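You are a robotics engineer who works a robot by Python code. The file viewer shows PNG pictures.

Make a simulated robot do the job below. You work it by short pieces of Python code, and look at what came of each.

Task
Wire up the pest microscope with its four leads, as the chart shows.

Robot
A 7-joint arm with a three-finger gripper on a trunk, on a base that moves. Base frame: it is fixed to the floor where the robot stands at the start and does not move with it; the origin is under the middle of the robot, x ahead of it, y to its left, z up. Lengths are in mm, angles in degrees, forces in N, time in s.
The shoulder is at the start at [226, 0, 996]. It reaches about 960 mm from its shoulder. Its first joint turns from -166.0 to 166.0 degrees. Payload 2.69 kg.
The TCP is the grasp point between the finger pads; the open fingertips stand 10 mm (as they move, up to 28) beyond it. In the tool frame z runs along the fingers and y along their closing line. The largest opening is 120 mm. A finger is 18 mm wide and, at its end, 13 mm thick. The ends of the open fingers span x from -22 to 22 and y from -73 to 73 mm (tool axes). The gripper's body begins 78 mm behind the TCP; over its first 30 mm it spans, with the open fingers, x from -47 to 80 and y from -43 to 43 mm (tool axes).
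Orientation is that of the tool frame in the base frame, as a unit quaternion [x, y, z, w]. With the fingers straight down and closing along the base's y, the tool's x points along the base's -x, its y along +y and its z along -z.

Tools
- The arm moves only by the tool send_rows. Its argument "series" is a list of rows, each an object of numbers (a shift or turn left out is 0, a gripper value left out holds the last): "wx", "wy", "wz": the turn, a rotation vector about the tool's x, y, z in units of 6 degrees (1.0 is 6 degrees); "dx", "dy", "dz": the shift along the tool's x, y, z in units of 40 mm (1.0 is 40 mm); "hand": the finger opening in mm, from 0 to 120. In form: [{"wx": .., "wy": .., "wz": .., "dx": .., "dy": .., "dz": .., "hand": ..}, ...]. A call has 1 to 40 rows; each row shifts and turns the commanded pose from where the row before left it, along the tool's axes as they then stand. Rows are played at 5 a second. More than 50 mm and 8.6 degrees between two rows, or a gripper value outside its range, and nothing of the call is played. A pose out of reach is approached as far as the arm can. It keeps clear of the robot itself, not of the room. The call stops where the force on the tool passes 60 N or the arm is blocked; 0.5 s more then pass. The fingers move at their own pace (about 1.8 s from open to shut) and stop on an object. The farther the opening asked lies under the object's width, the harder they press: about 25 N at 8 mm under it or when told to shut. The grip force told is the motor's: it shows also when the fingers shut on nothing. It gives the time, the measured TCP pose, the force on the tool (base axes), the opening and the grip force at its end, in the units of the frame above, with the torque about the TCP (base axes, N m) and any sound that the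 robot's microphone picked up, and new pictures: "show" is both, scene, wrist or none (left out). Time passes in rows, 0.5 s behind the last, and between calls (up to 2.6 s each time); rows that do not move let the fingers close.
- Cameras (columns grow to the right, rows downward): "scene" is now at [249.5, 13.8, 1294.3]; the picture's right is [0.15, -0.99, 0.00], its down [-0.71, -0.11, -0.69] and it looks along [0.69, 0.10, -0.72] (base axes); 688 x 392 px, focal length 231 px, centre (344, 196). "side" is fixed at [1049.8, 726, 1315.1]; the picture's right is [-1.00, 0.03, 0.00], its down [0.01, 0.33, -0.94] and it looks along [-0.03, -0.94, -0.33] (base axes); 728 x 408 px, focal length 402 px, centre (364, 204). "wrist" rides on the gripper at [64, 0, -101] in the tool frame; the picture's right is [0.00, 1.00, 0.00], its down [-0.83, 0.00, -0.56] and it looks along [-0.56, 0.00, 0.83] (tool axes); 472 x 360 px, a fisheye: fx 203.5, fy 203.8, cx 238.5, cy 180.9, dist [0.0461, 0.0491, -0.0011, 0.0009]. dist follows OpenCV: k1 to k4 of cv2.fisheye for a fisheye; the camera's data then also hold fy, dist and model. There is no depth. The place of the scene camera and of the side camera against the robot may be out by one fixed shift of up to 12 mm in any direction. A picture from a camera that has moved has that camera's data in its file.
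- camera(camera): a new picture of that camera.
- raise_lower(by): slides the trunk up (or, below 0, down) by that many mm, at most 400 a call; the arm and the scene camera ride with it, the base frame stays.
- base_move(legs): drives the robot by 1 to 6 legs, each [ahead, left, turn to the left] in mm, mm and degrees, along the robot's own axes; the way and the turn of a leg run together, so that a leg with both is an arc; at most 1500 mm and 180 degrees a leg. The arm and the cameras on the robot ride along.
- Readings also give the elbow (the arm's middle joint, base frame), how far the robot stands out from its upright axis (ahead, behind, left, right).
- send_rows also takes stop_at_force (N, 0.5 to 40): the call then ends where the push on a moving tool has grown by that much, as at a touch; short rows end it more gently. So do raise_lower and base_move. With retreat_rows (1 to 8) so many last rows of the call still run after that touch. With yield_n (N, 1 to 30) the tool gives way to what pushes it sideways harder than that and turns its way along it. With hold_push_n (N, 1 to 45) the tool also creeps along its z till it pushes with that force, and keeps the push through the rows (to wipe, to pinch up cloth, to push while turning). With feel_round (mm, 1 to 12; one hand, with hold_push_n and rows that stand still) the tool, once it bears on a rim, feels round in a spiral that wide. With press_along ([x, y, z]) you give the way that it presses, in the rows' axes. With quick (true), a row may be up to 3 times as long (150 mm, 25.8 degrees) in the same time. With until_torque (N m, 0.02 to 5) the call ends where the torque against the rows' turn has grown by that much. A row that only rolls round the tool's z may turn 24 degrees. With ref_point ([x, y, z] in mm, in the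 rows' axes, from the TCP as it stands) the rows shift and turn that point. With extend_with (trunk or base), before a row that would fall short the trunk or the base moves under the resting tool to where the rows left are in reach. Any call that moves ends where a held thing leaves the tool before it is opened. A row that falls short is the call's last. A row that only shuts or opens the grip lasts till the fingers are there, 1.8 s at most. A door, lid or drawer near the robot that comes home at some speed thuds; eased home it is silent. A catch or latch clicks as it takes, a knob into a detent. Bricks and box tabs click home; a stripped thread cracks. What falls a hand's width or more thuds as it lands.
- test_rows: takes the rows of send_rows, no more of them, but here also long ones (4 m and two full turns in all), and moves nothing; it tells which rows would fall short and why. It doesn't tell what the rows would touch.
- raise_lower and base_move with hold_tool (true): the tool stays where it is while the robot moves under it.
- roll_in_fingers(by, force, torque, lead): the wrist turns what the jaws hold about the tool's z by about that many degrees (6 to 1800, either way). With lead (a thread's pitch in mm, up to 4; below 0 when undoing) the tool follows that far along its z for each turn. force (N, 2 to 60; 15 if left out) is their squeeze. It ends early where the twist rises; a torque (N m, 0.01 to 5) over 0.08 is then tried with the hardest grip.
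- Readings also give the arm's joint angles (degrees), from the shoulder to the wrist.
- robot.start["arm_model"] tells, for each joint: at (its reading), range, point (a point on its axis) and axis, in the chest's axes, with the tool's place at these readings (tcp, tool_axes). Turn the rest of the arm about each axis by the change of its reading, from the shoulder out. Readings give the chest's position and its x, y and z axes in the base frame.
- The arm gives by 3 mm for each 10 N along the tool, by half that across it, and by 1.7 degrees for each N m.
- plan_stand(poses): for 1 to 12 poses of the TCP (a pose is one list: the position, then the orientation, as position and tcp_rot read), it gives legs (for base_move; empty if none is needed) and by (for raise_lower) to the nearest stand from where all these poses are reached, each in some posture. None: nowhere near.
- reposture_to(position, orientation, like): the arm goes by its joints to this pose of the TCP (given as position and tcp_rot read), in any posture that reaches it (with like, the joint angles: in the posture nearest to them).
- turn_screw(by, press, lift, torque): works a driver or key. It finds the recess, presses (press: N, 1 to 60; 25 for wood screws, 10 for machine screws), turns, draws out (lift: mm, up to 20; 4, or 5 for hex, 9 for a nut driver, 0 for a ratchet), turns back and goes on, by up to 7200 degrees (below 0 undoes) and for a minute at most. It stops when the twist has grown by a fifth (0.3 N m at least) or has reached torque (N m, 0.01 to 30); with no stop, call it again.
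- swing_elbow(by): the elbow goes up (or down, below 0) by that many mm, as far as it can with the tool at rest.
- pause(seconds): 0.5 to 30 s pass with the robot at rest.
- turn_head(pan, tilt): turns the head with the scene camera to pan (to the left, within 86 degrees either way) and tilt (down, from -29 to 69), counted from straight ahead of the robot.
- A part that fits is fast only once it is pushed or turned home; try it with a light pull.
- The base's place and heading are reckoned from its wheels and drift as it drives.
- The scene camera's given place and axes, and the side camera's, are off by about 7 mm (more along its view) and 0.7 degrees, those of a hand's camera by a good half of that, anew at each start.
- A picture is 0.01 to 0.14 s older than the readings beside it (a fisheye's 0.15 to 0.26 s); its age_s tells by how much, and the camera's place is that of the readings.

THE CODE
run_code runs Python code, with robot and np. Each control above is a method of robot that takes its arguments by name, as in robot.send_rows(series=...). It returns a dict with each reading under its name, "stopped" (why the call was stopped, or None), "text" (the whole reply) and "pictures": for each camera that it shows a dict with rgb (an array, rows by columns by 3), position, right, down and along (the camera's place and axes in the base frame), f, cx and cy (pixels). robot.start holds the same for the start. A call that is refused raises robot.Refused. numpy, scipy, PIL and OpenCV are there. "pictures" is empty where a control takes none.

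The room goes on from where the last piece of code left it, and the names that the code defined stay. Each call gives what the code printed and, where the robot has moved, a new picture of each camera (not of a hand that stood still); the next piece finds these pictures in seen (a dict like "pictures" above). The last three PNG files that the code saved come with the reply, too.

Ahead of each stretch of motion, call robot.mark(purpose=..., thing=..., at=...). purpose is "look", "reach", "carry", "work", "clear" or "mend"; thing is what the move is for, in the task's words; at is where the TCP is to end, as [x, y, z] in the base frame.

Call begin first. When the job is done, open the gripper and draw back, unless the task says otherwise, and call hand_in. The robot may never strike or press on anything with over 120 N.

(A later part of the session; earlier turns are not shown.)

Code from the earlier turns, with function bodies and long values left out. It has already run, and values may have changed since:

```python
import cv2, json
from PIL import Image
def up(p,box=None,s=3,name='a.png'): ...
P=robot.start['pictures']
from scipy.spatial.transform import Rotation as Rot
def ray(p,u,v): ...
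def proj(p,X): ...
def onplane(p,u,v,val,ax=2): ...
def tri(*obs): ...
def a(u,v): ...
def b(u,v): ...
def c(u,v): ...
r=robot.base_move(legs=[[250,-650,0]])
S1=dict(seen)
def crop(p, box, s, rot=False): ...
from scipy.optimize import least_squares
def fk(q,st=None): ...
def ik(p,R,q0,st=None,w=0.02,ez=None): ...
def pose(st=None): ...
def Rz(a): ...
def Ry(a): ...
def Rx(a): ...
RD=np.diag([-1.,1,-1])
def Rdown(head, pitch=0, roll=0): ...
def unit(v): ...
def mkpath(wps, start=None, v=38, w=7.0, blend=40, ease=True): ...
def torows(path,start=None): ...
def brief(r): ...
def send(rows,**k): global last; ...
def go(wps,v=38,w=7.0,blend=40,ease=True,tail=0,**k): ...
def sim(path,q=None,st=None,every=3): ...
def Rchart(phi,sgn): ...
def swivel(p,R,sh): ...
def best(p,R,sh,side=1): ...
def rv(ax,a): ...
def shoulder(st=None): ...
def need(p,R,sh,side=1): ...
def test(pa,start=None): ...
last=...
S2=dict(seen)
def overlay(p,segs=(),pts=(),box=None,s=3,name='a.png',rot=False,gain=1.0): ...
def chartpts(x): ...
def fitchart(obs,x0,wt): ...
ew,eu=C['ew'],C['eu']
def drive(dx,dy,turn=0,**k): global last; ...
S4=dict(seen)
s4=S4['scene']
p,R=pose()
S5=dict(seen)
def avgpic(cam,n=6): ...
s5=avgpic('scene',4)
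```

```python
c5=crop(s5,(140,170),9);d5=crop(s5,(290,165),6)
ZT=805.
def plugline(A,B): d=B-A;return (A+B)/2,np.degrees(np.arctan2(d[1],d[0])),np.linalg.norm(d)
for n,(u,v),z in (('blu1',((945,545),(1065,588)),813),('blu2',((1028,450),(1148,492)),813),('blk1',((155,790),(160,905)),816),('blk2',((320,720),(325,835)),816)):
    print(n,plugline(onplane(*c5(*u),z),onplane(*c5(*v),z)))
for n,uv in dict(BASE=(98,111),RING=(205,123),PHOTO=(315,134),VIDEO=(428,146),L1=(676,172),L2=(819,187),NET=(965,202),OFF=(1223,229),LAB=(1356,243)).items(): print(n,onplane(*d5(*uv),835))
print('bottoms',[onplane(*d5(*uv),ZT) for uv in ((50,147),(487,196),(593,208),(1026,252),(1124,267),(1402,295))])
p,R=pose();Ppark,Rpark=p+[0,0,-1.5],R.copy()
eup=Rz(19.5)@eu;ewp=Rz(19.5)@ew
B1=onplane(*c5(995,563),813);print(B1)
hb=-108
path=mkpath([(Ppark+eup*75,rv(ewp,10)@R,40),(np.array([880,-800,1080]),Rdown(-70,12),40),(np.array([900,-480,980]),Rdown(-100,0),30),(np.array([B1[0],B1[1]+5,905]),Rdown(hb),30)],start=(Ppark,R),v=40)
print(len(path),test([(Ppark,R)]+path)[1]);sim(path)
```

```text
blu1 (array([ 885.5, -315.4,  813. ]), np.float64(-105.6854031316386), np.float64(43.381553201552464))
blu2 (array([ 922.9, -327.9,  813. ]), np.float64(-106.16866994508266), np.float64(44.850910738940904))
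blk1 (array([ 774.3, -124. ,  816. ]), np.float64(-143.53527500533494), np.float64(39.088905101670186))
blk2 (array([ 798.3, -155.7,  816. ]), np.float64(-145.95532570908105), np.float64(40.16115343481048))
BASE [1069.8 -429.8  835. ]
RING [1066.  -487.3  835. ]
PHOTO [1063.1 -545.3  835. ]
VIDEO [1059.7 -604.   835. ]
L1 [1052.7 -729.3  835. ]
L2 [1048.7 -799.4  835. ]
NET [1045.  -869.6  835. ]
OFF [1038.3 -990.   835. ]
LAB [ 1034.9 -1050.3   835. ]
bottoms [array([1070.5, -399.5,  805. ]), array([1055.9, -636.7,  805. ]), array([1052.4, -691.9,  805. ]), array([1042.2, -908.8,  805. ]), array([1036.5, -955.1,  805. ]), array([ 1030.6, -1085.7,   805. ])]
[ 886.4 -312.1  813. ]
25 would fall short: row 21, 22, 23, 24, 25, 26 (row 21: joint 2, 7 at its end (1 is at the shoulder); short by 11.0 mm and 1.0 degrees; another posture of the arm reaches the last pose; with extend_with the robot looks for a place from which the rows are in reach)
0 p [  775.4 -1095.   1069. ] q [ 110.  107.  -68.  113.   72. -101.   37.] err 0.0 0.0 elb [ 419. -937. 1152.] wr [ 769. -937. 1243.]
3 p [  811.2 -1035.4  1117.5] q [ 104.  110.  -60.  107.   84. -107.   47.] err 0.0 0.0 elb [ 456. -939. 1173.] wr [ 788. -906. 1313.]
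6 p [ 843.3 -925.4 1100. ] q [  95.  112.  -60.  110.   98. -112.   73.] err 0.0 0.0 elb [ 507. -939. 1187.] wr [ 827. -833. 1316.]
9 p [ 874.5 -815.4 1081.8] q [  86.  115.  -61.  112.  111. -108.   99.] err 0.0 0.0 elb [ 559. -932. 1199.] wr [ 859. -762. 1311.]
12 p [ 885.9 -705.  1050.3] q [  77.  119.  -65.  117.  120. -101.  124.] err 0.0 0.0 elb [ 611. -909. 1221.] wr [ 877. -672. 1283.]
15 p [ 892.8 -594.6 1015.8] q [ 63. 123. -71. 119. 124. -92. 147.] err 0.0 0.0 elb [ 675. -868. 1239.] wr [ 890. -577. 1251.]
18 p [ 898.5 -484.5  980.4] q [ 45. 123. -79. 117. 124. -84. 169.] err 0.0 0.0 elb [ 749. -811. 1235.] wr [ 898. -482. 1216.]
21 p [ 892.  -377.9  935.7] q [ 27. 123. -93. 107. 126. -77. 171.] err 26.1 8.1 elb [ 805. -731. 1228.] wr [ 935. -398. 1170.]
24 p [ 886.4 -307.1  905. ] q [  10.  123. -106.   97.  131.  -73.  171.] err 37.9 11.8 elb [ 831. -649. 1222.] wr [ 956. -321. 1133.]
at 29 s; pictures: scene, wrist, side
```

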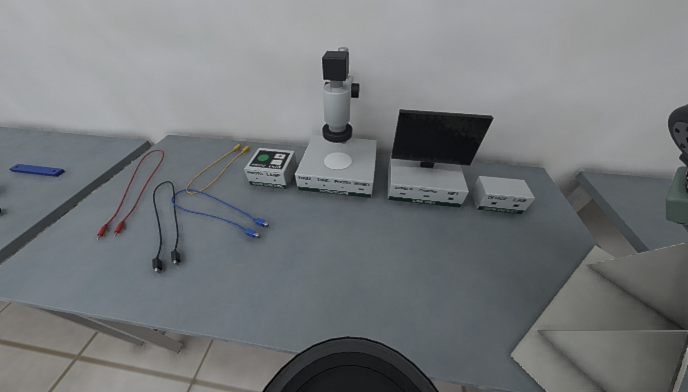

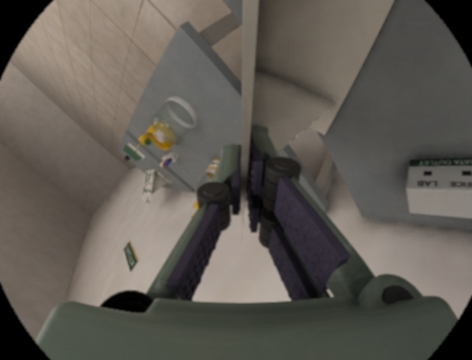

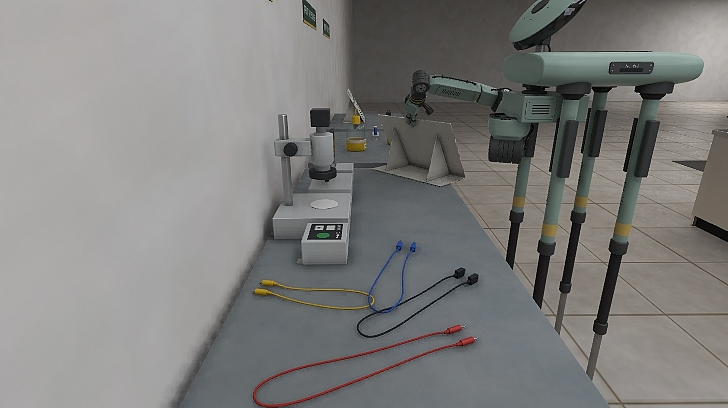

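```python
hover=np.array([B1[0],B1[1]+5,905])
for far,hf in (((1010,-170,900),-115),((1040,-180,900),-125),((1040,-180,900),-135),((1000,-120,900),-125),((1060,-170,910),-135)):
    path=mkpath([(Ppark+eup*75,rv(ewp,10)@R,40),(np.array([880,-800,1080]),Rdown(-50,12),40),(np.array([950,-420,950]),Rdown(-70,0),30),(np.array(far),Rdown(-95),30),(np.array(far)+[-15,-25,0],Rdown(hf),30),(hover,Rdown(hb),30)],start=(Ppark,R),v=45,w=8,blend=25)
    print(far,hf,len(path),test([(Ppark,R)]+path)[1][:150])
q=sim(path,every=2)
```

```text
(1010, -170, 900) -115 31 would fall short: row 28, 29, 30, 31, 32 (row 28: joint 2, 7 at its end (1 is at the shoulder); short by 30.0 mm and 3.0 degrees; another posture of t
(1040, -180, 900) -125 33 would fall short: row 29, 30, 31, 32, 33, 34 (row 29: joint 2, 7 at its end (1 is at the shoulder); short by 10.0 mm and 5.0 degrees; another posture 
(1040, -180, 900) -135 34 would fall short: row 29, 30, 31, 32, 33, 34 (row 29: joint 2, 3, 7 at its end (1 is at the shoulder); short by 6.0 mm and 7.0 degrees; another postur
(1000, -120, 900) -125 34 would fall short: row 29, 30, 31, 32, 33, 34, 35 (row 29: joint 2, 3, 7 at its end (1 is at the shoulder); short by 5.0 mm and 4.0 degrees; another po
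(1060, -170, 910) -135 35 would fall short: row 30, 31, 32, 33, 34, 35 (row 30: joint 3, 7 at its end (1 is at the shoulder); short by 6.0 mm and 8.0 degrees; another posture o
0 p [  776.  -1094.4  1070.5] q [ 110.  107.  -68.  113.   72. -101.   37.] err 0.0 0.0 elb [ 419. -937. 1152.] wr [ 769. -937. 1245.]
2 p [  803.5 -1059.9  1119.8] q [ 106.  109.  -61.  107.   81. -104.   40.] err 0.0 0.0 elb [ 444. -938. 1169.] wr [ 777. -924. 1310.]
4 p [ 828.3 -976.7 1108.2] q [ 101.  110.  -59.  110.   92. -109.   53.] err 0.0 0.0 elb [ 475. -941. 1175.] wr [ 801. -870. 1316.]
6 p [ 853.  -892.3 1094.7] q [  94.  111.  -58.  112.  102. -110.   68.] err 0.0 0.0 elb [ 512. -942. 1181.] wr [ 824. -818. 1316.]
8 p [ 877.3 -808.  1080.7] q [  87.  112.  -58.  114.  111. -106.   82.] err 0.0 0.0 elb [ 554. -939. 1185.] wr [ 846. -766. 1310.]
10 p [ 893.8 -725.  1054.3] q [  78.  115.  -62.  117.  116. -101.   97.] err 0.0 0.0 elb [ 603. -923. 1201.] wr [ 869. -694. 1286.]
12 p [ 909.1 -642.1 1026. ] q [ 67. 118. -68. 118. 118. -96. 112.] err 0.0 0.0 elb [ 660. -893. 1217.] wr [ 892. -619. 1260.]
14 p [ 924.4 -559.2  997.6] q [ 54. 120. -76. 116. 119. -90. 125.] err 0.0 0.0 elb [ 721. -849. 1223.] wr [ 914. -544. 1232.]
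16 p [ 939.6 -476.3  969.3] q [ 39. 120. -84. 111. 119. -86. 136.] err 0.0 0.0 elb [ 777. -795. 1218.] wr [ 936. -470. 1205.]
18 p [ 961.3 -394.2  945.9] q [ 25. 118. -91. 102. 118. -84. 145.] err 0.0 0.0 elb [ 822. -727. 1203.] wr [ 961. -394. 1181.]
20 p [ 996.8 -313.7  933. ] q [  9. 115. -97.  86. 116. -85. 152.] err 0.0 0.0 elb [ 852. -645. 1184.] wr [ 997. -314. 1168.]
22 p [1032.2 -233.2  920.1] q [  -7.  111. -103.   65.  114.  -88.  155.] err 0.0 0.0 elb [ 860. -551. 1154.] wr [1032. -233. 1156.]
24 p [1058.4 -172.8  910.1] q [ -23.  106. -106.   40.  112.  -92.  157.] err 0.0 0.0 elb [ 841. -461. 1121.] wr [1058. -173. 1145.]
26 p [1052.8 -182.   910. ] q [ -23.  113. -124.   46.  130.  -84.  171.] err 0.0 0.0 elb [ 833. -469. 1157.] wr [1053. -182. 1145.]
28 p [1046.9 -191.9  910. ] q [ -41.  100. -146.    3.  146. -102.  170.] err 26.4 3.9 elb [ 796. -375. 1070.] wr [1079. -166. 1149.]
30 p [ 995.3 -230.2  908.4] q [ -41.  101. -146.    3.  146. -108.  166.] err 67.4 9.6 elb [ 794. -374. 1072.] wr [1077. -164. 1152.]
32 p [ 922.7 -281.5  906.1] q [ -42.  100. -146.    3.  147. -114.  155.] err 130.6 16.1 elb [ 792. -371. 1070.] wr [1073. -157. 1149.]
34 p [ 886.4 -307.1  905. ] q [  10.  123. -106.   97.  131.  -73.  171.] err 38.0 11.8 elb [ 831. -649. 1222.] wr [ 956. -321. 1133.]
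at 29 s; pictures: scene, wrist, side
```

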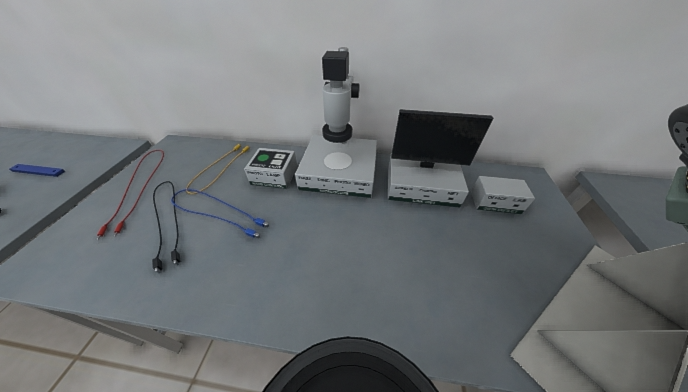

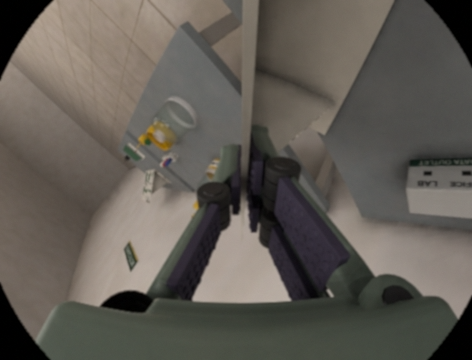

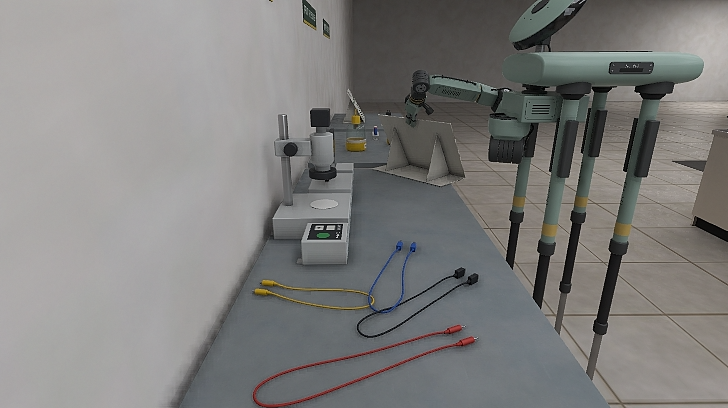

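```python
def jpath(qa,qb,n=11,show=True):
    F=[fk(qa+(qb-qa)*t) for t in np.linspace(0,1,n)];A,B=F[0][0],F[-1][0];dev=[]
    for f in F:
        t=np.clip((f[0]-A)@(B-A)/max((B-A)@(B-A),1e-6),0,1);dev.append(np.linalg.norm(f[0]-A-t*(B-A)))
        if show: print(f[0].round(0),'z',f[1][:,2].round(2).tolist(),'elb',f[2][3].round(0),'wr',f[2][5].round(0),'dev',round(dev[-1]))
    return max(dev)
A=np.array([985,-215,925.]);RA=Rdown(-75,0)
path=mkpath([(Ppark+eup*75,rv(ewp,10)@R,40),(np.array([880,-800,1080]),Rdown(-40,12),40),(A,RA,30)],start=(Ppark,R),v=42,w=8,blend=30)
print(len(path),test([(Ppark,R)]+path)[1][:150]);qA=sim(path,every=50)
for M,RM in ((np.array([985,-140,905.]),Rdown(-100)),(np.array([970,-170,905.]),Rdown(-100)),(np.array([950,-215,905.]),Rdown(-100))):
  for j3 in (45,70):
    qM,e,er,pts=ik(M,RM,np.array([-60,90,j3,55,-j3,-105,120.]),w=0.05)
    print(M,qM.round(0),round(e,1),pts[3].round(0),'dev',jpath(qA,qM,show=False))
```

```text
26 every row is in reach
0 p [  775.6 -1094.8  1069.5] q [ 110.  107.  -68.  113.   72. -101.   37.] err 0.0 0.0 elb [ 419. -937. 1152.] wr [ 769. -937. 1244.]
25 p [ 985. -215.  925.] q [  -7.  113. -101.   73.  115.  -87.  149.] err 0.0 0.0 elb [ 856. -553. 1166.] wr [ 985. -215. 1160.]
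[ 985. -140.  905.] [ -72.   83.   55.   56.  -62. -114.  121.] 0.0 [ 682. -287. 1009.] dev 391.8332326172307
[ 985. -140.  905.] [ -75.   88.   66.   56.  -74. -109.  118.] 0.0 [ 669. -280. 1034.] dev 443.66872299529655
[ 970. -170.  905.] [ -77.   83.   60.   68.  -71. -114.  112.] 0.0 [ 651. -274. 1005.] dev 436.7071299869419
[ 970. -170.  905.] [ -79.   85.   65.   68.  -75. -111.  112.] 0.0 [ 645. -271. 1018.] dev 460.08897867776113
[ 950. -215.  905.] [ -83.   82.   64.   81.  -78. -114.  103.] 0.0 [ 620. -265. 1001.] dev 479.0515144732137
[ 950. -215.  905.] [ -83.   82.   64.   81.  -78. -114.  103.] 0.0 [ 620. -265. 1001.] dev 479.0774693490644
at 29 s; pictures: scene, wrist, side
```

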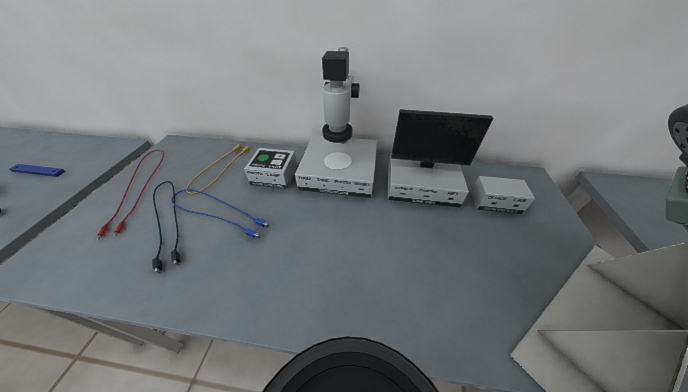

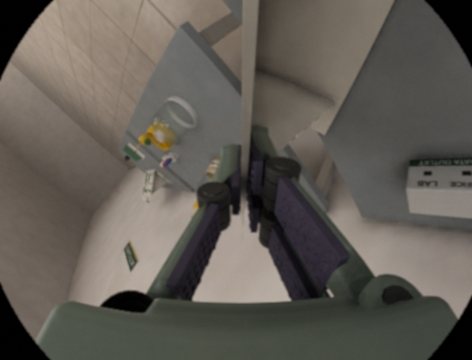

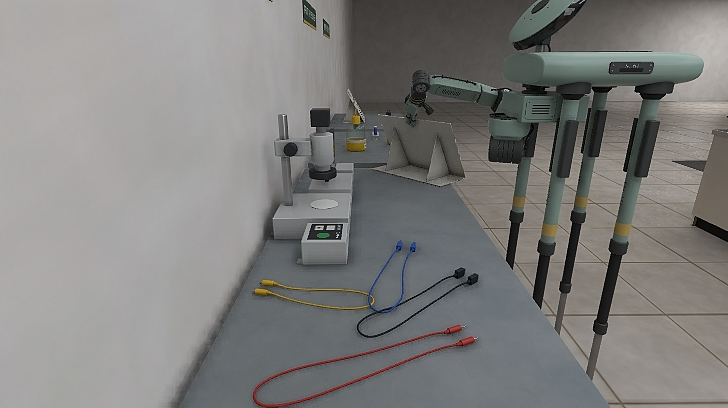

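```python
def qpose(q): a,b,_=fk(q);return a,b
res=[]
for A,RA in ((np.array([900,-420,960.]),Rdown(-70,0)),(np.array([940,-300,930.]),Rdown(-85,0)),(np.array([985,-215,925.]),Rdown(-85,0))):
    path=mkpath([(Ppark+eup*75,rv(ewp,10)@R,40),(np.array([880,-800,1080]),Rdown(-40,12),40),(A,RA,30)],start=(Ppark,R),v=42,w=8,blend=30)
    q=np.array(last['joint angles'],float)
    for x in path: q=ik(x[0],x[1],q)[0]
    for qM in ([-50,76,20,50,-20,-113,140],[-55,76,30,55,-35,-113,135],[-48,78,15,42,-20,-113,140]):
        qM=np.array(qM,float);a_,b_,pts=fk(qM)
        print(A,q.round(0),'->',a_.round(0),b_[:,2].round(2).tolist(),'elb',pts[3].round(0),'dev',round(jpath(q,qM,show=False)))
qM=np.array([-55,76,30,55,-35,-113,135.]);print(Rot.from_matrix(qpose(qM)[1]@RD).as_euler('ZYX',degrees=True))
sim(mkpath([(hover,Rdown(hb))],start=qpose(qM)),qM,every=1)
```

```text
[ 900. -420.  960.] [ 33. 123. -85. 114. 122. -81. 146.] -> [1080. -162.  915.] [0.12, 0.13, -0.98] elb [ 777. -359.  979.] dev 384
[ 900. -420.  960.] [ 33. 123. -85. 114. 122. -81. 146.] -> [1080. -183.  919.] [0.16, 0.08, -0.98] elb [ 758. -342.  976.] dev 427
[ 900. -420.  960.] [ 33. 123. -85. 114. 122. -81. 146.] -> [1082. -170.  901.] [0.11, 0.01, -0.99] elb [ 785. -364.  992.] dev 381
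[ 940. -300.  930.] [  9. 119. -97.  96. 118. -81. 164.] -> [1080. -162.  915.] [0.12, 0.13, -0.98] elb [ 777. -359.  979.] dev 327
[ 940. -300.  930.] [  9. 119. -97.  96. 118. -81. 164.] -> [1080. -183.  919.] [0.16, 0.08, -0.98] elb [ 758. -342.  976.] dev 373
[ 940. -300.  930.] [  9. 119. -97.  96. 118. -81. 164.] -> [1082. -170.  901.] [0.11, 0.01, -0.99] elb [ 785. -364.  992.] dev 320
[ 985. -215.  925.] [  -7.  113. -102.   73.  115.  -86.  159.] -> [1080. -162.  915.] [0.12, 0.13, -0.98] elb [ 777. -359.  979.] dev 254
[ 985. -215.  925.] [  -7.  113. -102.   73.  115.  -86.  159.] -> [1080. -183.  919.] [0.16, 0.08, -0.98] elb [ 758. -342.  976.] dev 298
[ 985. -215.  925.] [  -7.  113. -102.   73.  115.  -86.  159.] -> [1082. -170.  901.] [0.11, 0.01, -0.99] elb [ 785. -364.  992.] dev 242
[-111.7    7.6    7. ]
0 p [1072.1 -188.4  918. ] q [ -57.   75.   33.   58.  -39. -114.  133.] err 0.0 0.0 elb [ 748. -335.  972.] wr [1036. -206. 1150.]
1 p [1052.7 -200.8  916.7] q [ -64.   76.   44.   65.  -50. -114.  125.] err 0.0 0.0 elb [ 719. -313.  973.] wr [1020. -216. 1149.]
2 p [1025.  -218.5  914.7] q [ -71.   77.   52.   74.  -61. -114.  118.] err 0.0 0.0 elb [ 685. -293.  976.] wr [ 998. -232. 1148.]
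3 p [ 997.3 -236.3  912.8] q [ -76.   78.   58.   82.  -69. -114.  111.] err 0.0 0.0 elb [ 656. -279.  980.] wr [ 975. -247. 1147.]
4 p [ 969.6 -254.   910.8] q [ -81.   79.   61.   89.  -75. -114.  106.] err 0.0 0.0 elb [ 629. -269.  984.] wr [ 953. -262. 1146.]
5 p [ 941.9 -271.7  908.9] q [ -85.   80.   64.   95.  -80. -114.  101.] err 0.0 0.0 elb [ 605. -262.  988.] wr [ 931. -277. 1144.]
6 p [ 914.2 -289.4  906.9] q [ -89.   81.   66.  101.  -84. -114.   97.] err 0.0 0.0 elb [ 582. -257.  992.] wr [ 909. -292. 1142.]
7 p [ 894.8 -301.8  905.6] q [ -92.   81.   67.  105.  -87. -114.   94.] err 0.0 0.0 elb [ 566. -255.  994.] wr [ 893. -303. 1141.]
8 p [ 886.4 -307.1  905. ] q [ -93.   82.   67.  107.  -88. -114.   93.] err 0.0 0.0 elb [ 559. -254.  995.] wr [ 886. -307. 1140.]
at 29 s; pictures: none, as the robot has not moved
```

```python
sh=shoulder();hd=np.radians(47);out=np.array([np.cos(hd),np.sin(hd),0])
A=np.array([sh[0],sh[1],905])+out*712;RA=rv([out[1],-out[0],0],9)@Rdown(-100)
print(A,RA[:,2].round(2).tolist());qb=ik(A,RA,np.array([-50,78,0,45,0,-110,140.]),w=.05);print(qb[0].round(0),qb[1],qb[3][3])
robot.mark(purpose="clear",thing="chart",at=(Ppark+eup*75).round().tolist())
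p,R=pose()
send(torows([(Ppark,R),(Ppark,R,40)]))
```

```text
[1009.8  -91.1  905. ] [0.11, 0.11, -0.99]
[ -55.   74.   12.   50.  -12. -114.  142.] 0.19112763214490275 [ 749.6 -336.1  970.5]
t 29.7 stop None p [  769.4 -1099.7  1057.9] head/pitch/roll [-32.1  27.2 -34.9] F [-0.1, 0.0, -0.2] M [-0.03, -0.01, -0.04] w 40.1 0.0
  q [111.1, 106.6, -69.8, 113.9, 69.8, -100.5, 37.4] elbow [416.1, -936.3, 1150.2] chest [424.3, -606.6, 1033.9]
  > joints allow a turn about the tool's z of: [140.0, -30.0]
at 30 s; pictures: scene, wrist, side
```

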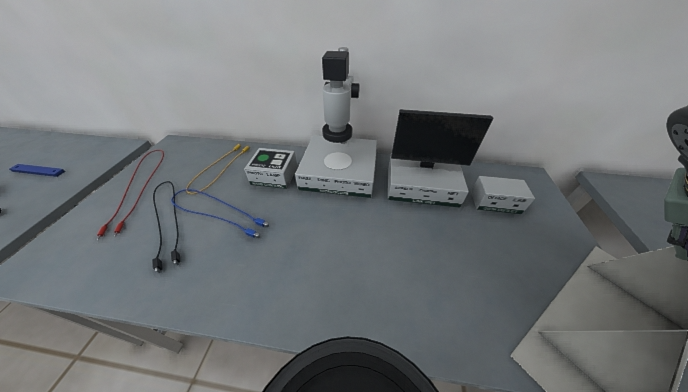

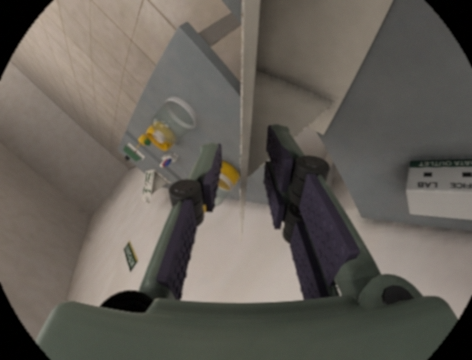

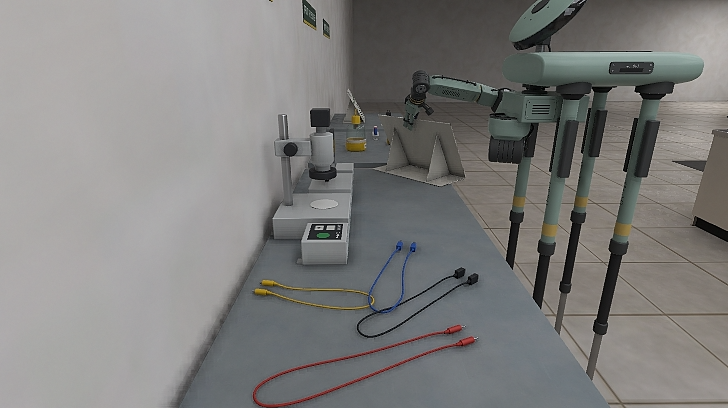

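```python
Ppark,Rpark=pose();Spark=last
path=mkpath([(Ppark+eup*82,rv(ewp,8)@Rpark,40),(np.array([880,-820,1100]),Rdown(-40,12),40),(A,RA,30)],v=42,w=8,blend=22)
bad,t=test(path);print(len(path),t)
if not bad:
    robot.mark(purpose="reach",thing="blue lead's first plug (elbow to the left on the way)",at=hover.round().tolist())
    send(torows(path))
```

```text
29 every row is in reach
t 36.1 stop None p [1011.5  -90.6  905.1] head/pitch/roll [-99.8  -7.6   4.9] F [-0.9, -0.3, 0.8] M [-0.01, 0.03, -0.01] w 30.2 0.0
  q [-25.4, 100.9, -93.1, 48.4, 96.6, -86.7, 171.1] elbow [836.3, -446.5, 1097.8] chest [424.3, -606.7, 1033.5]
  > joints allow a turn about the tool's z of: [0.0, -340.0]
at 36 s; pictures: scene, wrist, side
```

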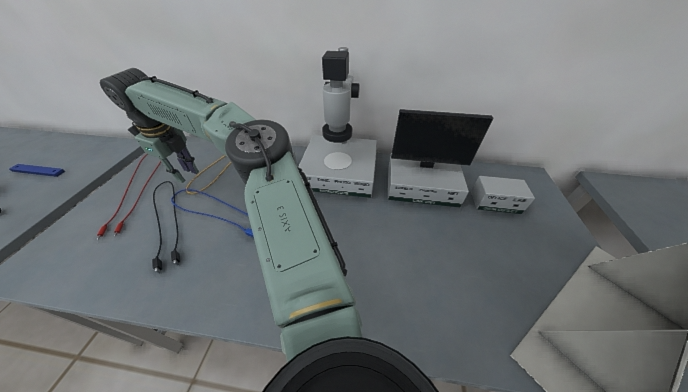

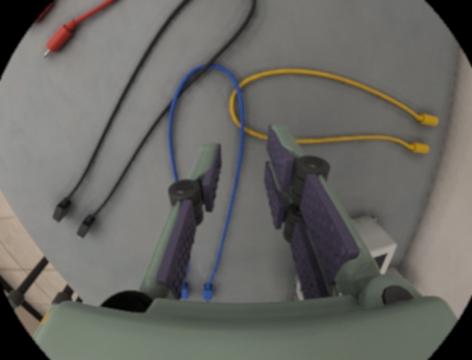

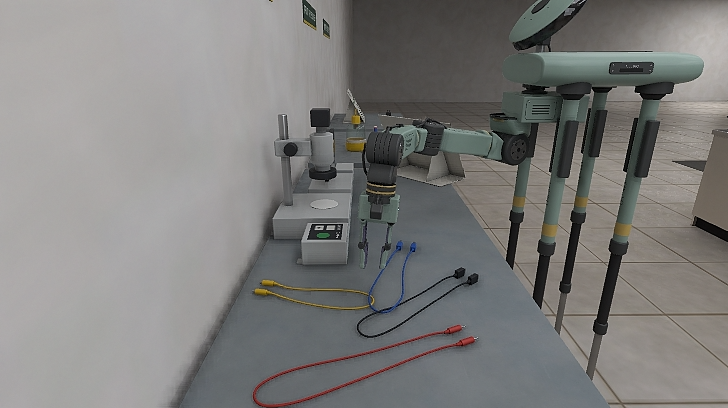

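```python
S6=dict(seen)
last=robot.swing_elbow(by=-160);brief(last)
pa=mkpath([(hover,Rdown(hb),30)],v=35);print(test(pa)[1]);sim(pa,every=2)
up(S6['wrist'],(30,0,472,320),3,'a.png')
```

```text
t 38.4 stop None p [1012.8  -89.8  903.2] head/pitch/roll [-99.8  -8.1   4.4] F [1.6, -0.7, 0.9] M [0.01, 0.04, 0.01] w 30.2 0.0
  q [-41.5, 76.0, -20.1, 48.4, 22.0, -112.2, 155.7] elbow [797.9, -379.8, 980.1] chest [423.6, -607.5, 1033.0]
  > out of reach, approached as far as the arm can: row 1
every row is in reach
0 p [1008.1  -98.   903.3] q [ -41.   74.  -20.   52.   22. -114.  157.] err 0.0 0.0 elb [ 797. -386.  968.] wr [ 985. -126. 1136.]
2 p [ 981.2 -144.1  903.7] q [ -25.   76.  -46.   65.   52. -114.  171.] err 10.1 1.4 elb [ 844. -457.  970.] wr [ 973. -163. 1136.]
4 p [ 949.6 -198.5  904.1] q [ -16.   77.  -54.   72.   64. -114.  171.] err 41.8 7.2 elb [ 864. -507.  972.] wr [ 984. -205. 1132.]
6 p [ 918.  -252.8  904.5] q [  -5.   78.  -60.   81.   75. -114.  171.] err 64.6 12.8 elb [ 878. -567.  976.] wr [ 988. -259. 1129.]
8 p [ 891.2 -299.   904.9] q [   4.   79.  -64.   90.   82. -114.  171.] err 79.4 16.8 elb [ 881. -624.  980.] wr [ 985. -311. 1128.]
9 p [ 886.4 -307.1  905. ] q [   6.   79.  -65.   91.   84. -114.  171.] err 81.7 17.5 elb [ 881. -634.  980.] wr [ 984. -321. 1128.]
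at 38 s; pictures: scene, wrist, side, a.png
```

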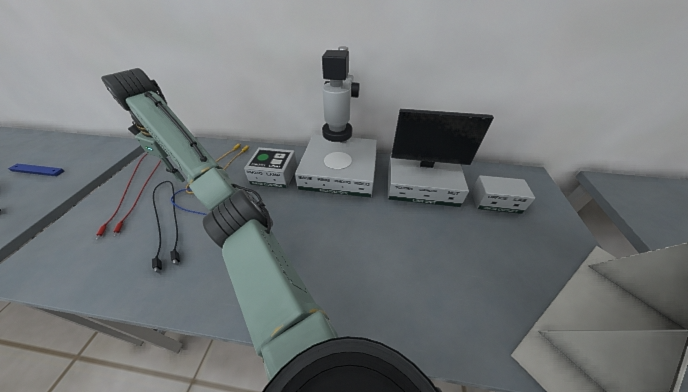

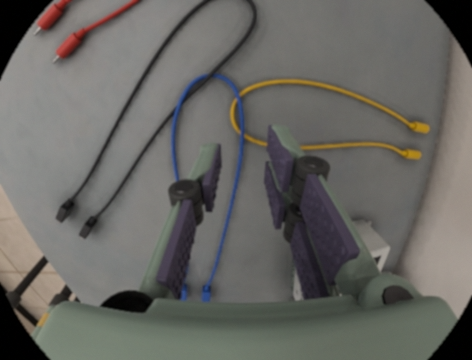

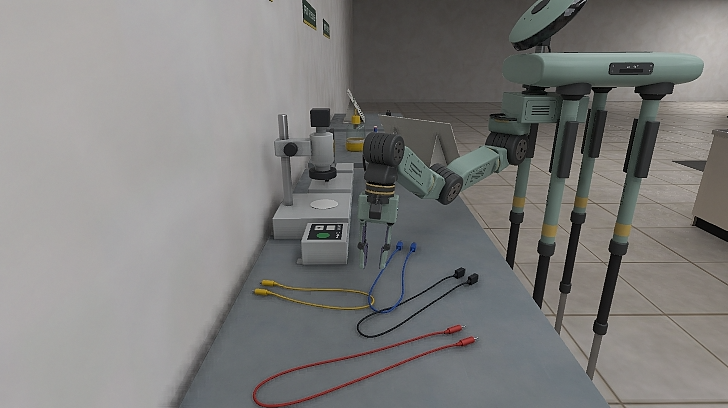

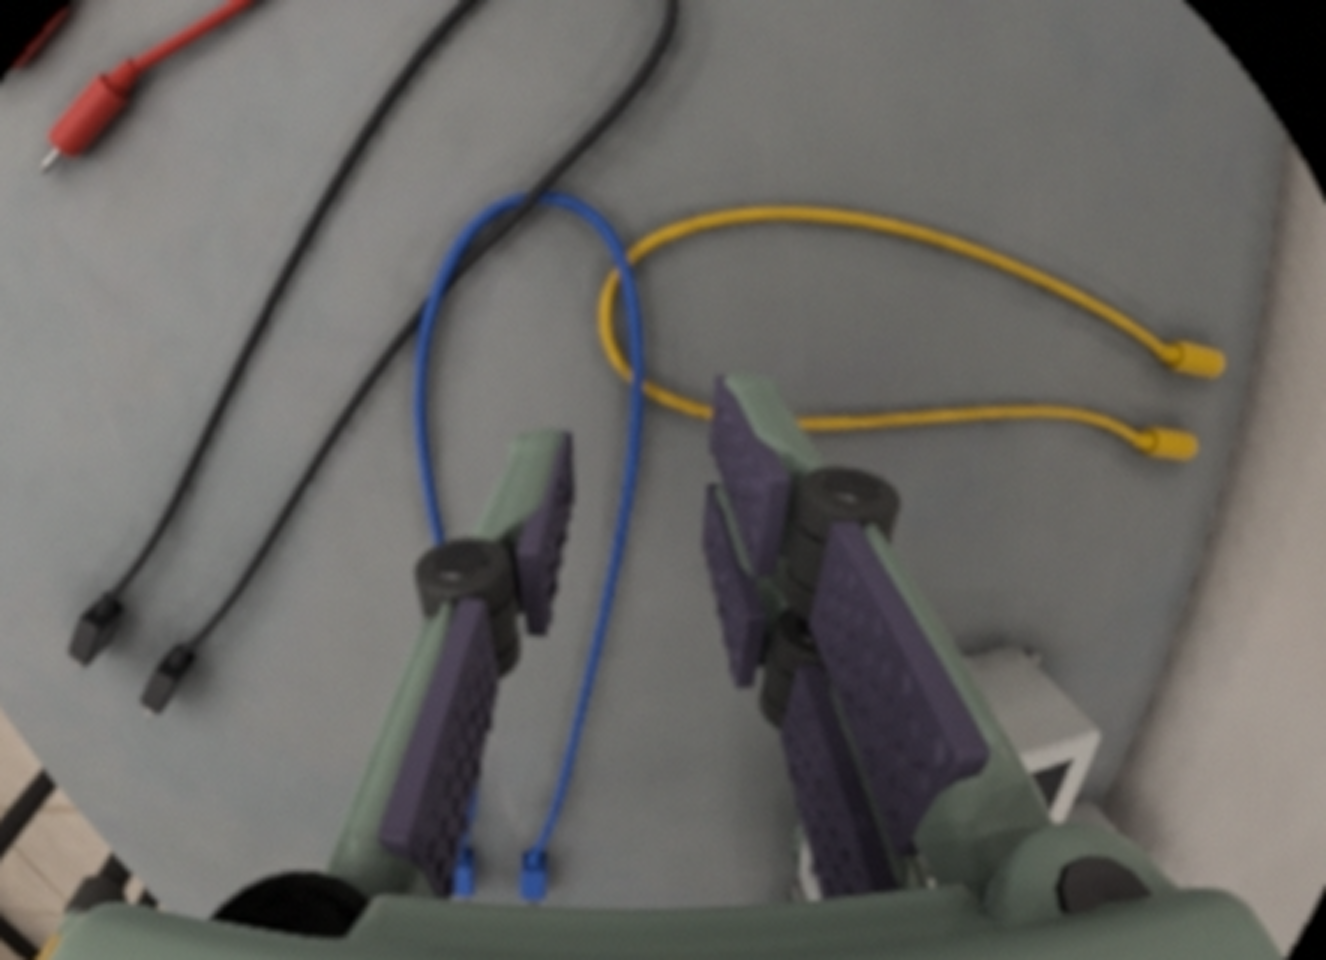

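```python
qn=np.array(last['joint angles'],float)
hover=np.array([B1[0]+3,B1[1]+10,880])
qB=ik(hover,Rdown(-106),np.array([-93,92,80,107,-92,-100,93.]))[0];print(qB,jpath(qn,qB,show=False))
pa=mkpath([(hover,Rdown(-106),28)],v=30);bad,t=test(pa);print(t)
if not bad: send(torows(pa),stop_at_force=None) if False else send(torows(pa))
```

```text
[ -96.3   91.2   78.7  106.6  -94.4 -100.5   92.2] 231.84267762088393
every row is in reach
t 43.3 stop None p [ 889.  -302.   883.3] head/pitch/roll [-106.3    0.2    0.7] F [-0.8, 0.4, -0.4] M [0.04, -0.01, -0.02] w 28.3 0.1
  q [-97.8, 97.4, 82.9, 106.7, -99.5, -93.9, 93.3] elbow [531.2, -253.2, 1086.3] chest [423.9, -607.2, 1033.5]
  > joints allow a turn about the tool's z of: [80.0, -180.0]
at 43 s; pictures: scene, wrist, side
```

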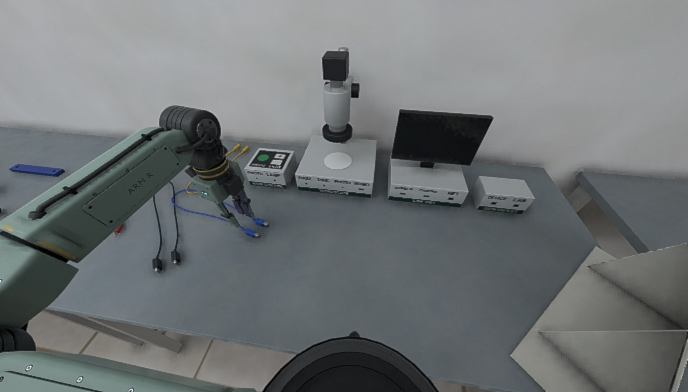

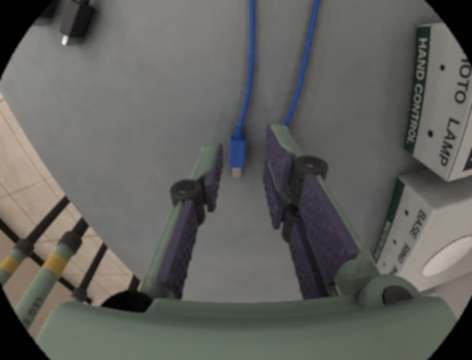

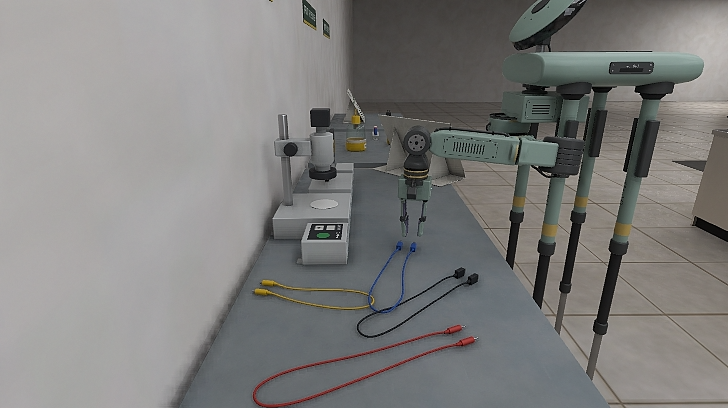

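```python
w7=avgpic('wrist',8);st7=last
def sharp(p,box,s,name,rot=False,gain=1.0,amt=1.0):
    im=p.get('f32',p['rgb'].astype(np.float32))
    if rot: im=np.rot90(im,2)
    im=np.ascontiguousarray(im)
    im=im+amt*(im-cv2.GaussianBlur(im,(0,0),1.2))
    im=cv2.resize(im[box[1]:box[3],box[0]:box[2]],None,fx=s,fy=s,interpolation=cv2.INTER_CUBIC)
    im=255*(np.clip(im,0,255)/255)**(1/gain)
    Image.fromarray(im.astype(np.uint8)).save(name)
sharp(w7,(190,110,310,235),10,'a.png',gain=1.2)
sharp(w7,(30,0,120,60),12,'b.png',gain=1.8)
p,R=pose()
print('cam in tool',R.T@(w7['position']-p),[ (R.T@w7[k]).round(4).tolist() for k in ('right','down','along')])
```

```text
cam in tool [  63.4   -2.1 -101.5] [[0.007, 1.0, -0.0005], [-0.8314, 0.0055, -0.5557], [-0.5555, 0.0043, 0.8314]]
at 43 s; pictures: a.png, b.png
```

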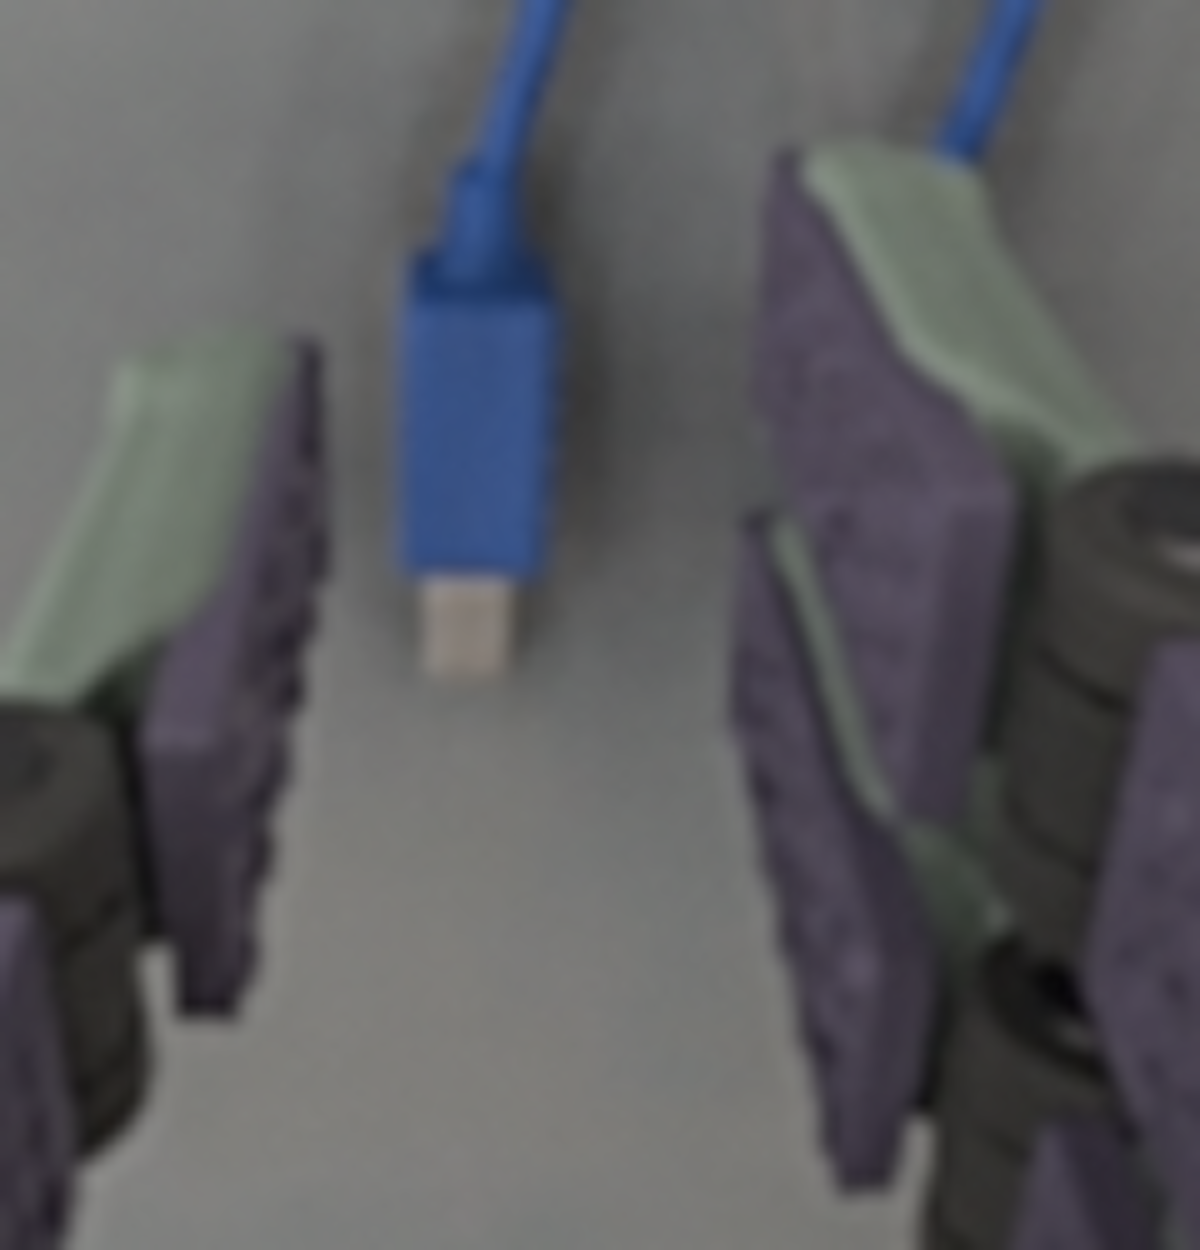

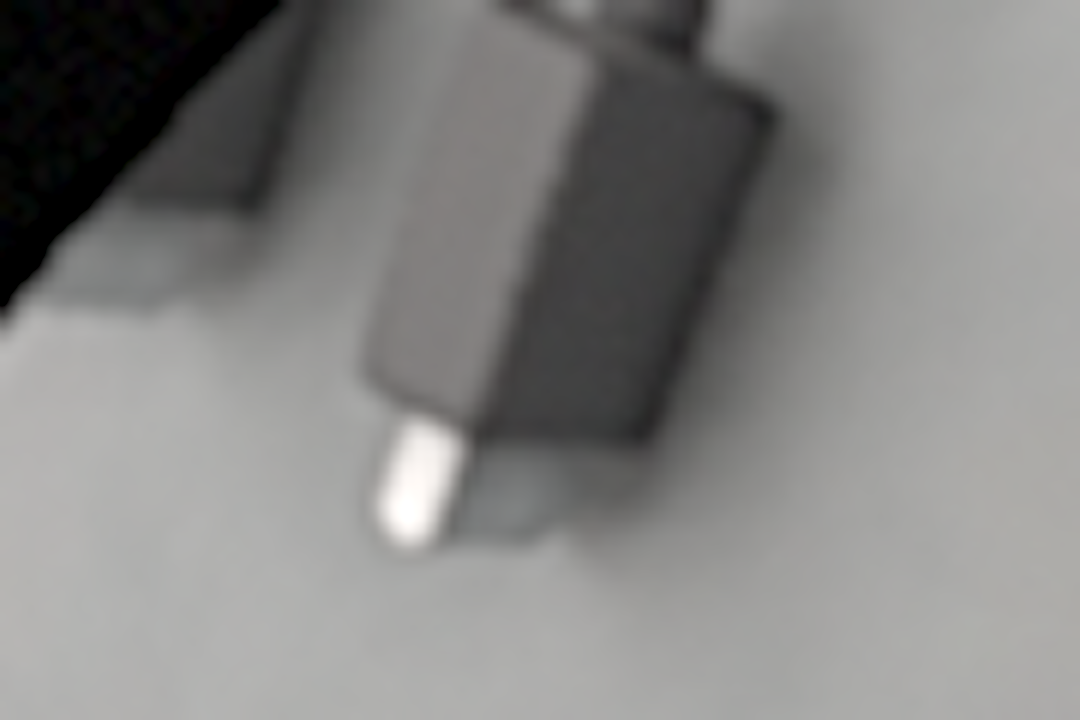

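```python
fm=np.median([x['wrist']['rgb'].astype(np.float32) for x in (P,S1,S2)],0)
pw=dict(S1['wrist']);pw['f32']=S1['wrist']['rgb'].astype(np.float32)
sharp(pw,(90,140,170,240),12,'a.png',gain=1.5,amt=.6)
pw=dict(P['wrist']);pw['f32']=P['wrist']['rgb'].astype(np.float32)
sharp(pw,(320,130,410,260),10,'b.png',gain=1.5,amt=.6)
```

```text
at 43 s; pictures: a.png, b.png
```

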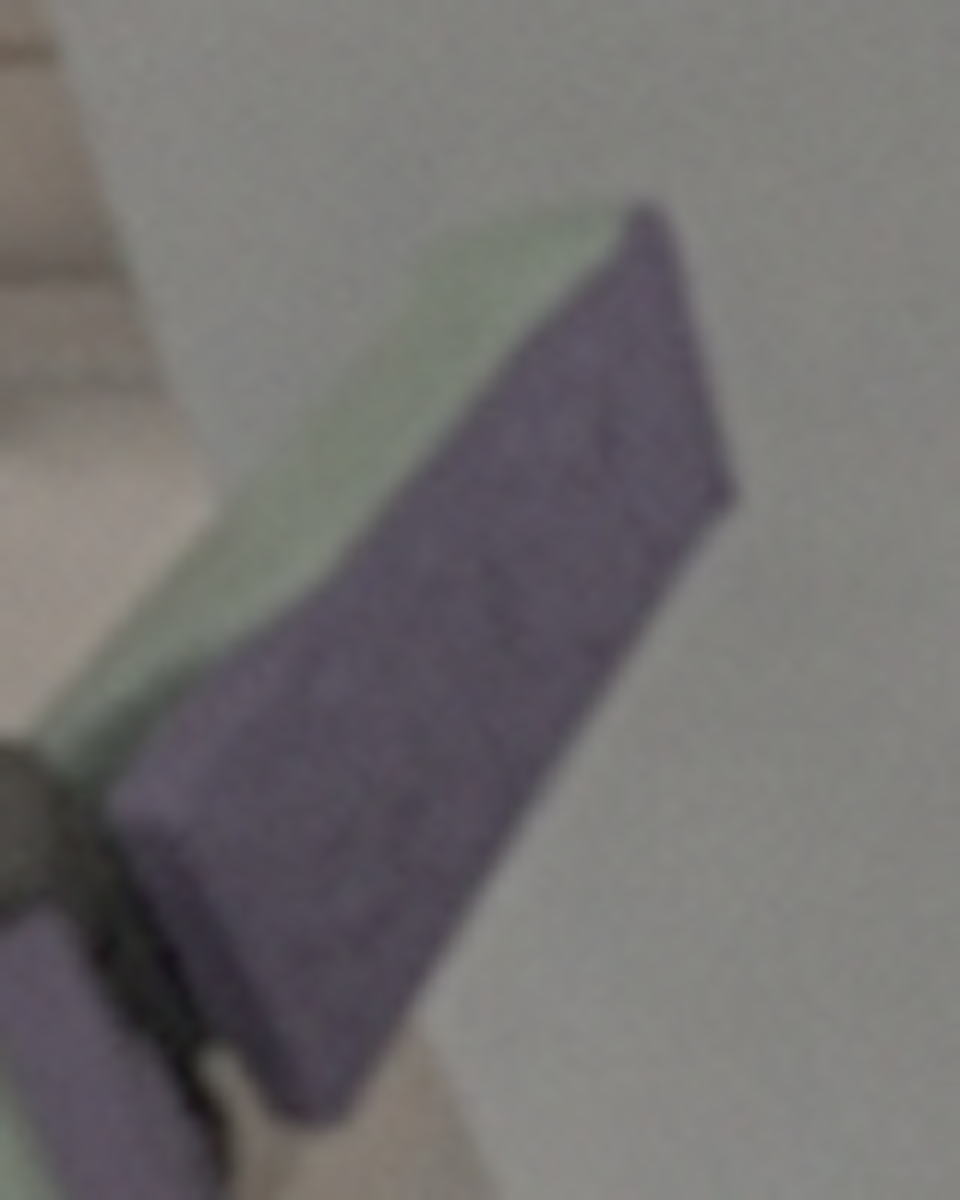

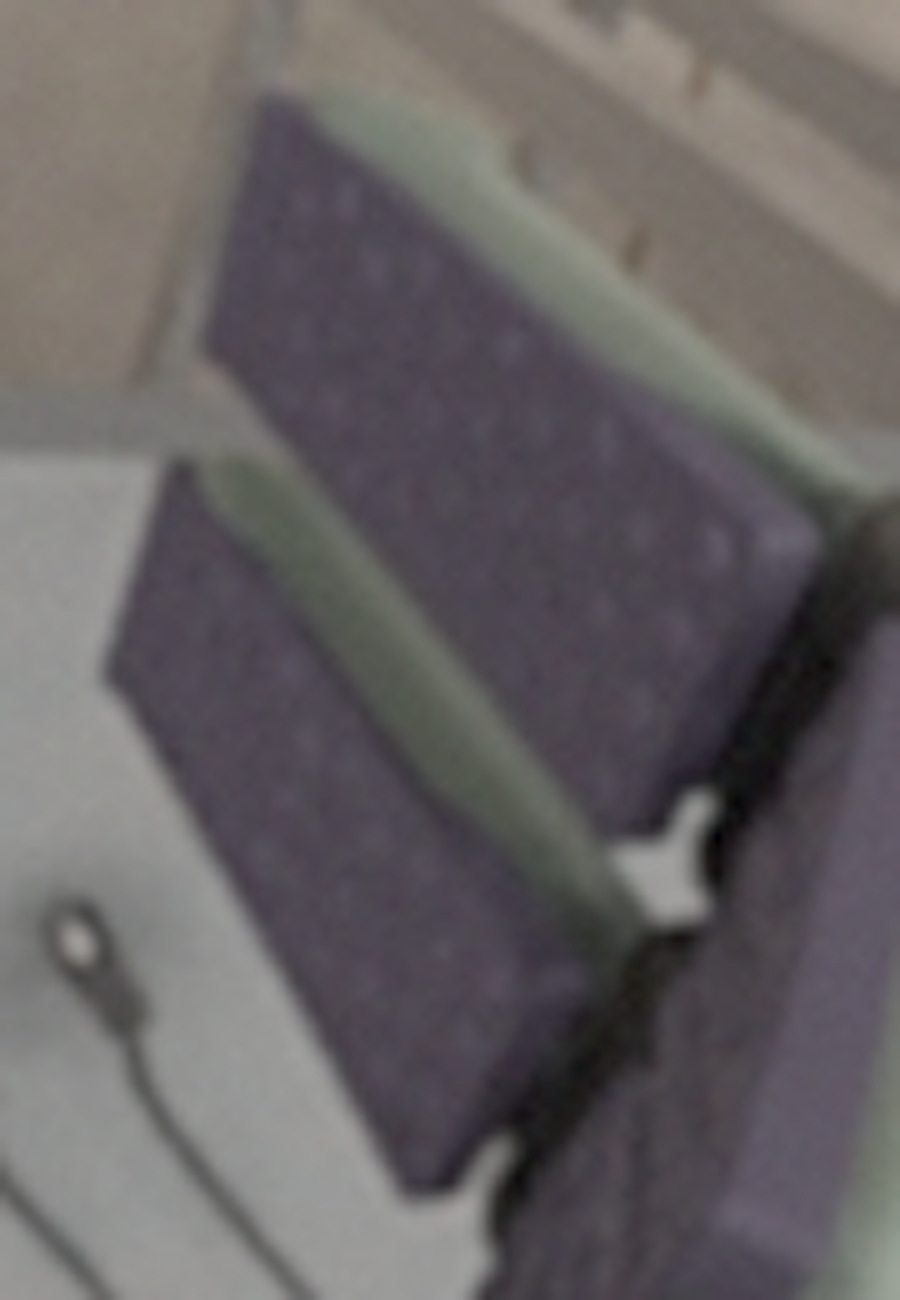

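```python
p,R=pose(st7)
CT=dict(w7);CT.pop('f32');CT['position']=R.T@(w7['position']-p)
for k in ('right','down','along'): CT[k]=R.T@w7[k]
for S,st in ((P,robot.start),(S1,r)):
    p_,R_=pose(st);print(R_.T@(S['wrist']['position']-p_),[(R_.T@S['wrist'][k]).round(4).tolist() for k in ('right','along')])
def uvc(box,s,u,v): return np.array([box[0]+(u+.5)/s-.5,box[1]+(v+.5)/s-.5])
o120=[((9,-60),uvc((90,140),12,660,196)),((-9,-60),uvc((90,140),12,742,497)),((22,60),uvc((320,130),10,262,88)),((4,60),uvc((320,130),10,200,345)),((-4,60),uvc((320,130),10,168,457)),((-22,60),uvc((320,130),10,102,675))]
o28=[((9,-14.1),uvc((190,110),10,320,338)),((22,14.1),uvc((190,110),10,778,148)),((-4,14.1),uvc((190,110),10,745,510)),((-22,14.1),uvc((190,110),10,727,715)),((-9,-14.1),uvc((190,110),10,330,575))]
def camx(x):
    c=dict(CT);c['position']=CT['position']+x[:3];Q=Rot.from_rotvec(np.radians(x[3:6])).as_matrix()
    for k in ('right','down','along'): c[k]=Q@CT[k]
    return c
def f(x):
    c=camx(x);e=[proj(c,[a_[0],a_[1],x[6]])-uv for a_,uv in o120]+[proj(c,[a_[0],a_[1],x[7]])-uv for a_,uv in o28]
    return np.concatenate(e+[x[:3]/3*.6,x[3:6]/.4*.6,[(x[6]-10)/1*.6]])
s=least_squares(f,[0,0,0,0,0,0,10,27]);print(s.x.round(2).tolist());print(s.fun.round(1))
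```

```text
[  64.4   -1.4 -100.2] [[0.0047, 1.0, -0.0023], [-0.5569, 0.0046, 0.8305]]
[  66.    -1.4 -100.6] [[0.0038, 1.0, 0.0027], [-0.5555, -0.0001, 0.8315]]
[-2.1, -1.75, 6.34, -0.06, -0.11, 0.07, 9.3, 27.22]
[ 0.6  0.3 -0.  -0.1  0.7 -0.5 -0.3  0.4 -0.2 -0.1 -0.4  0.   0.4 -0.6 -0.8 -0.3 -0.1  0.  -0.1  1.3  0.3 -0.3 -0.4 -0.3  1.3 -0.1 -0.2  0.1 -0.4]
at 43 s; pictures: none, as the robot has not moved
```

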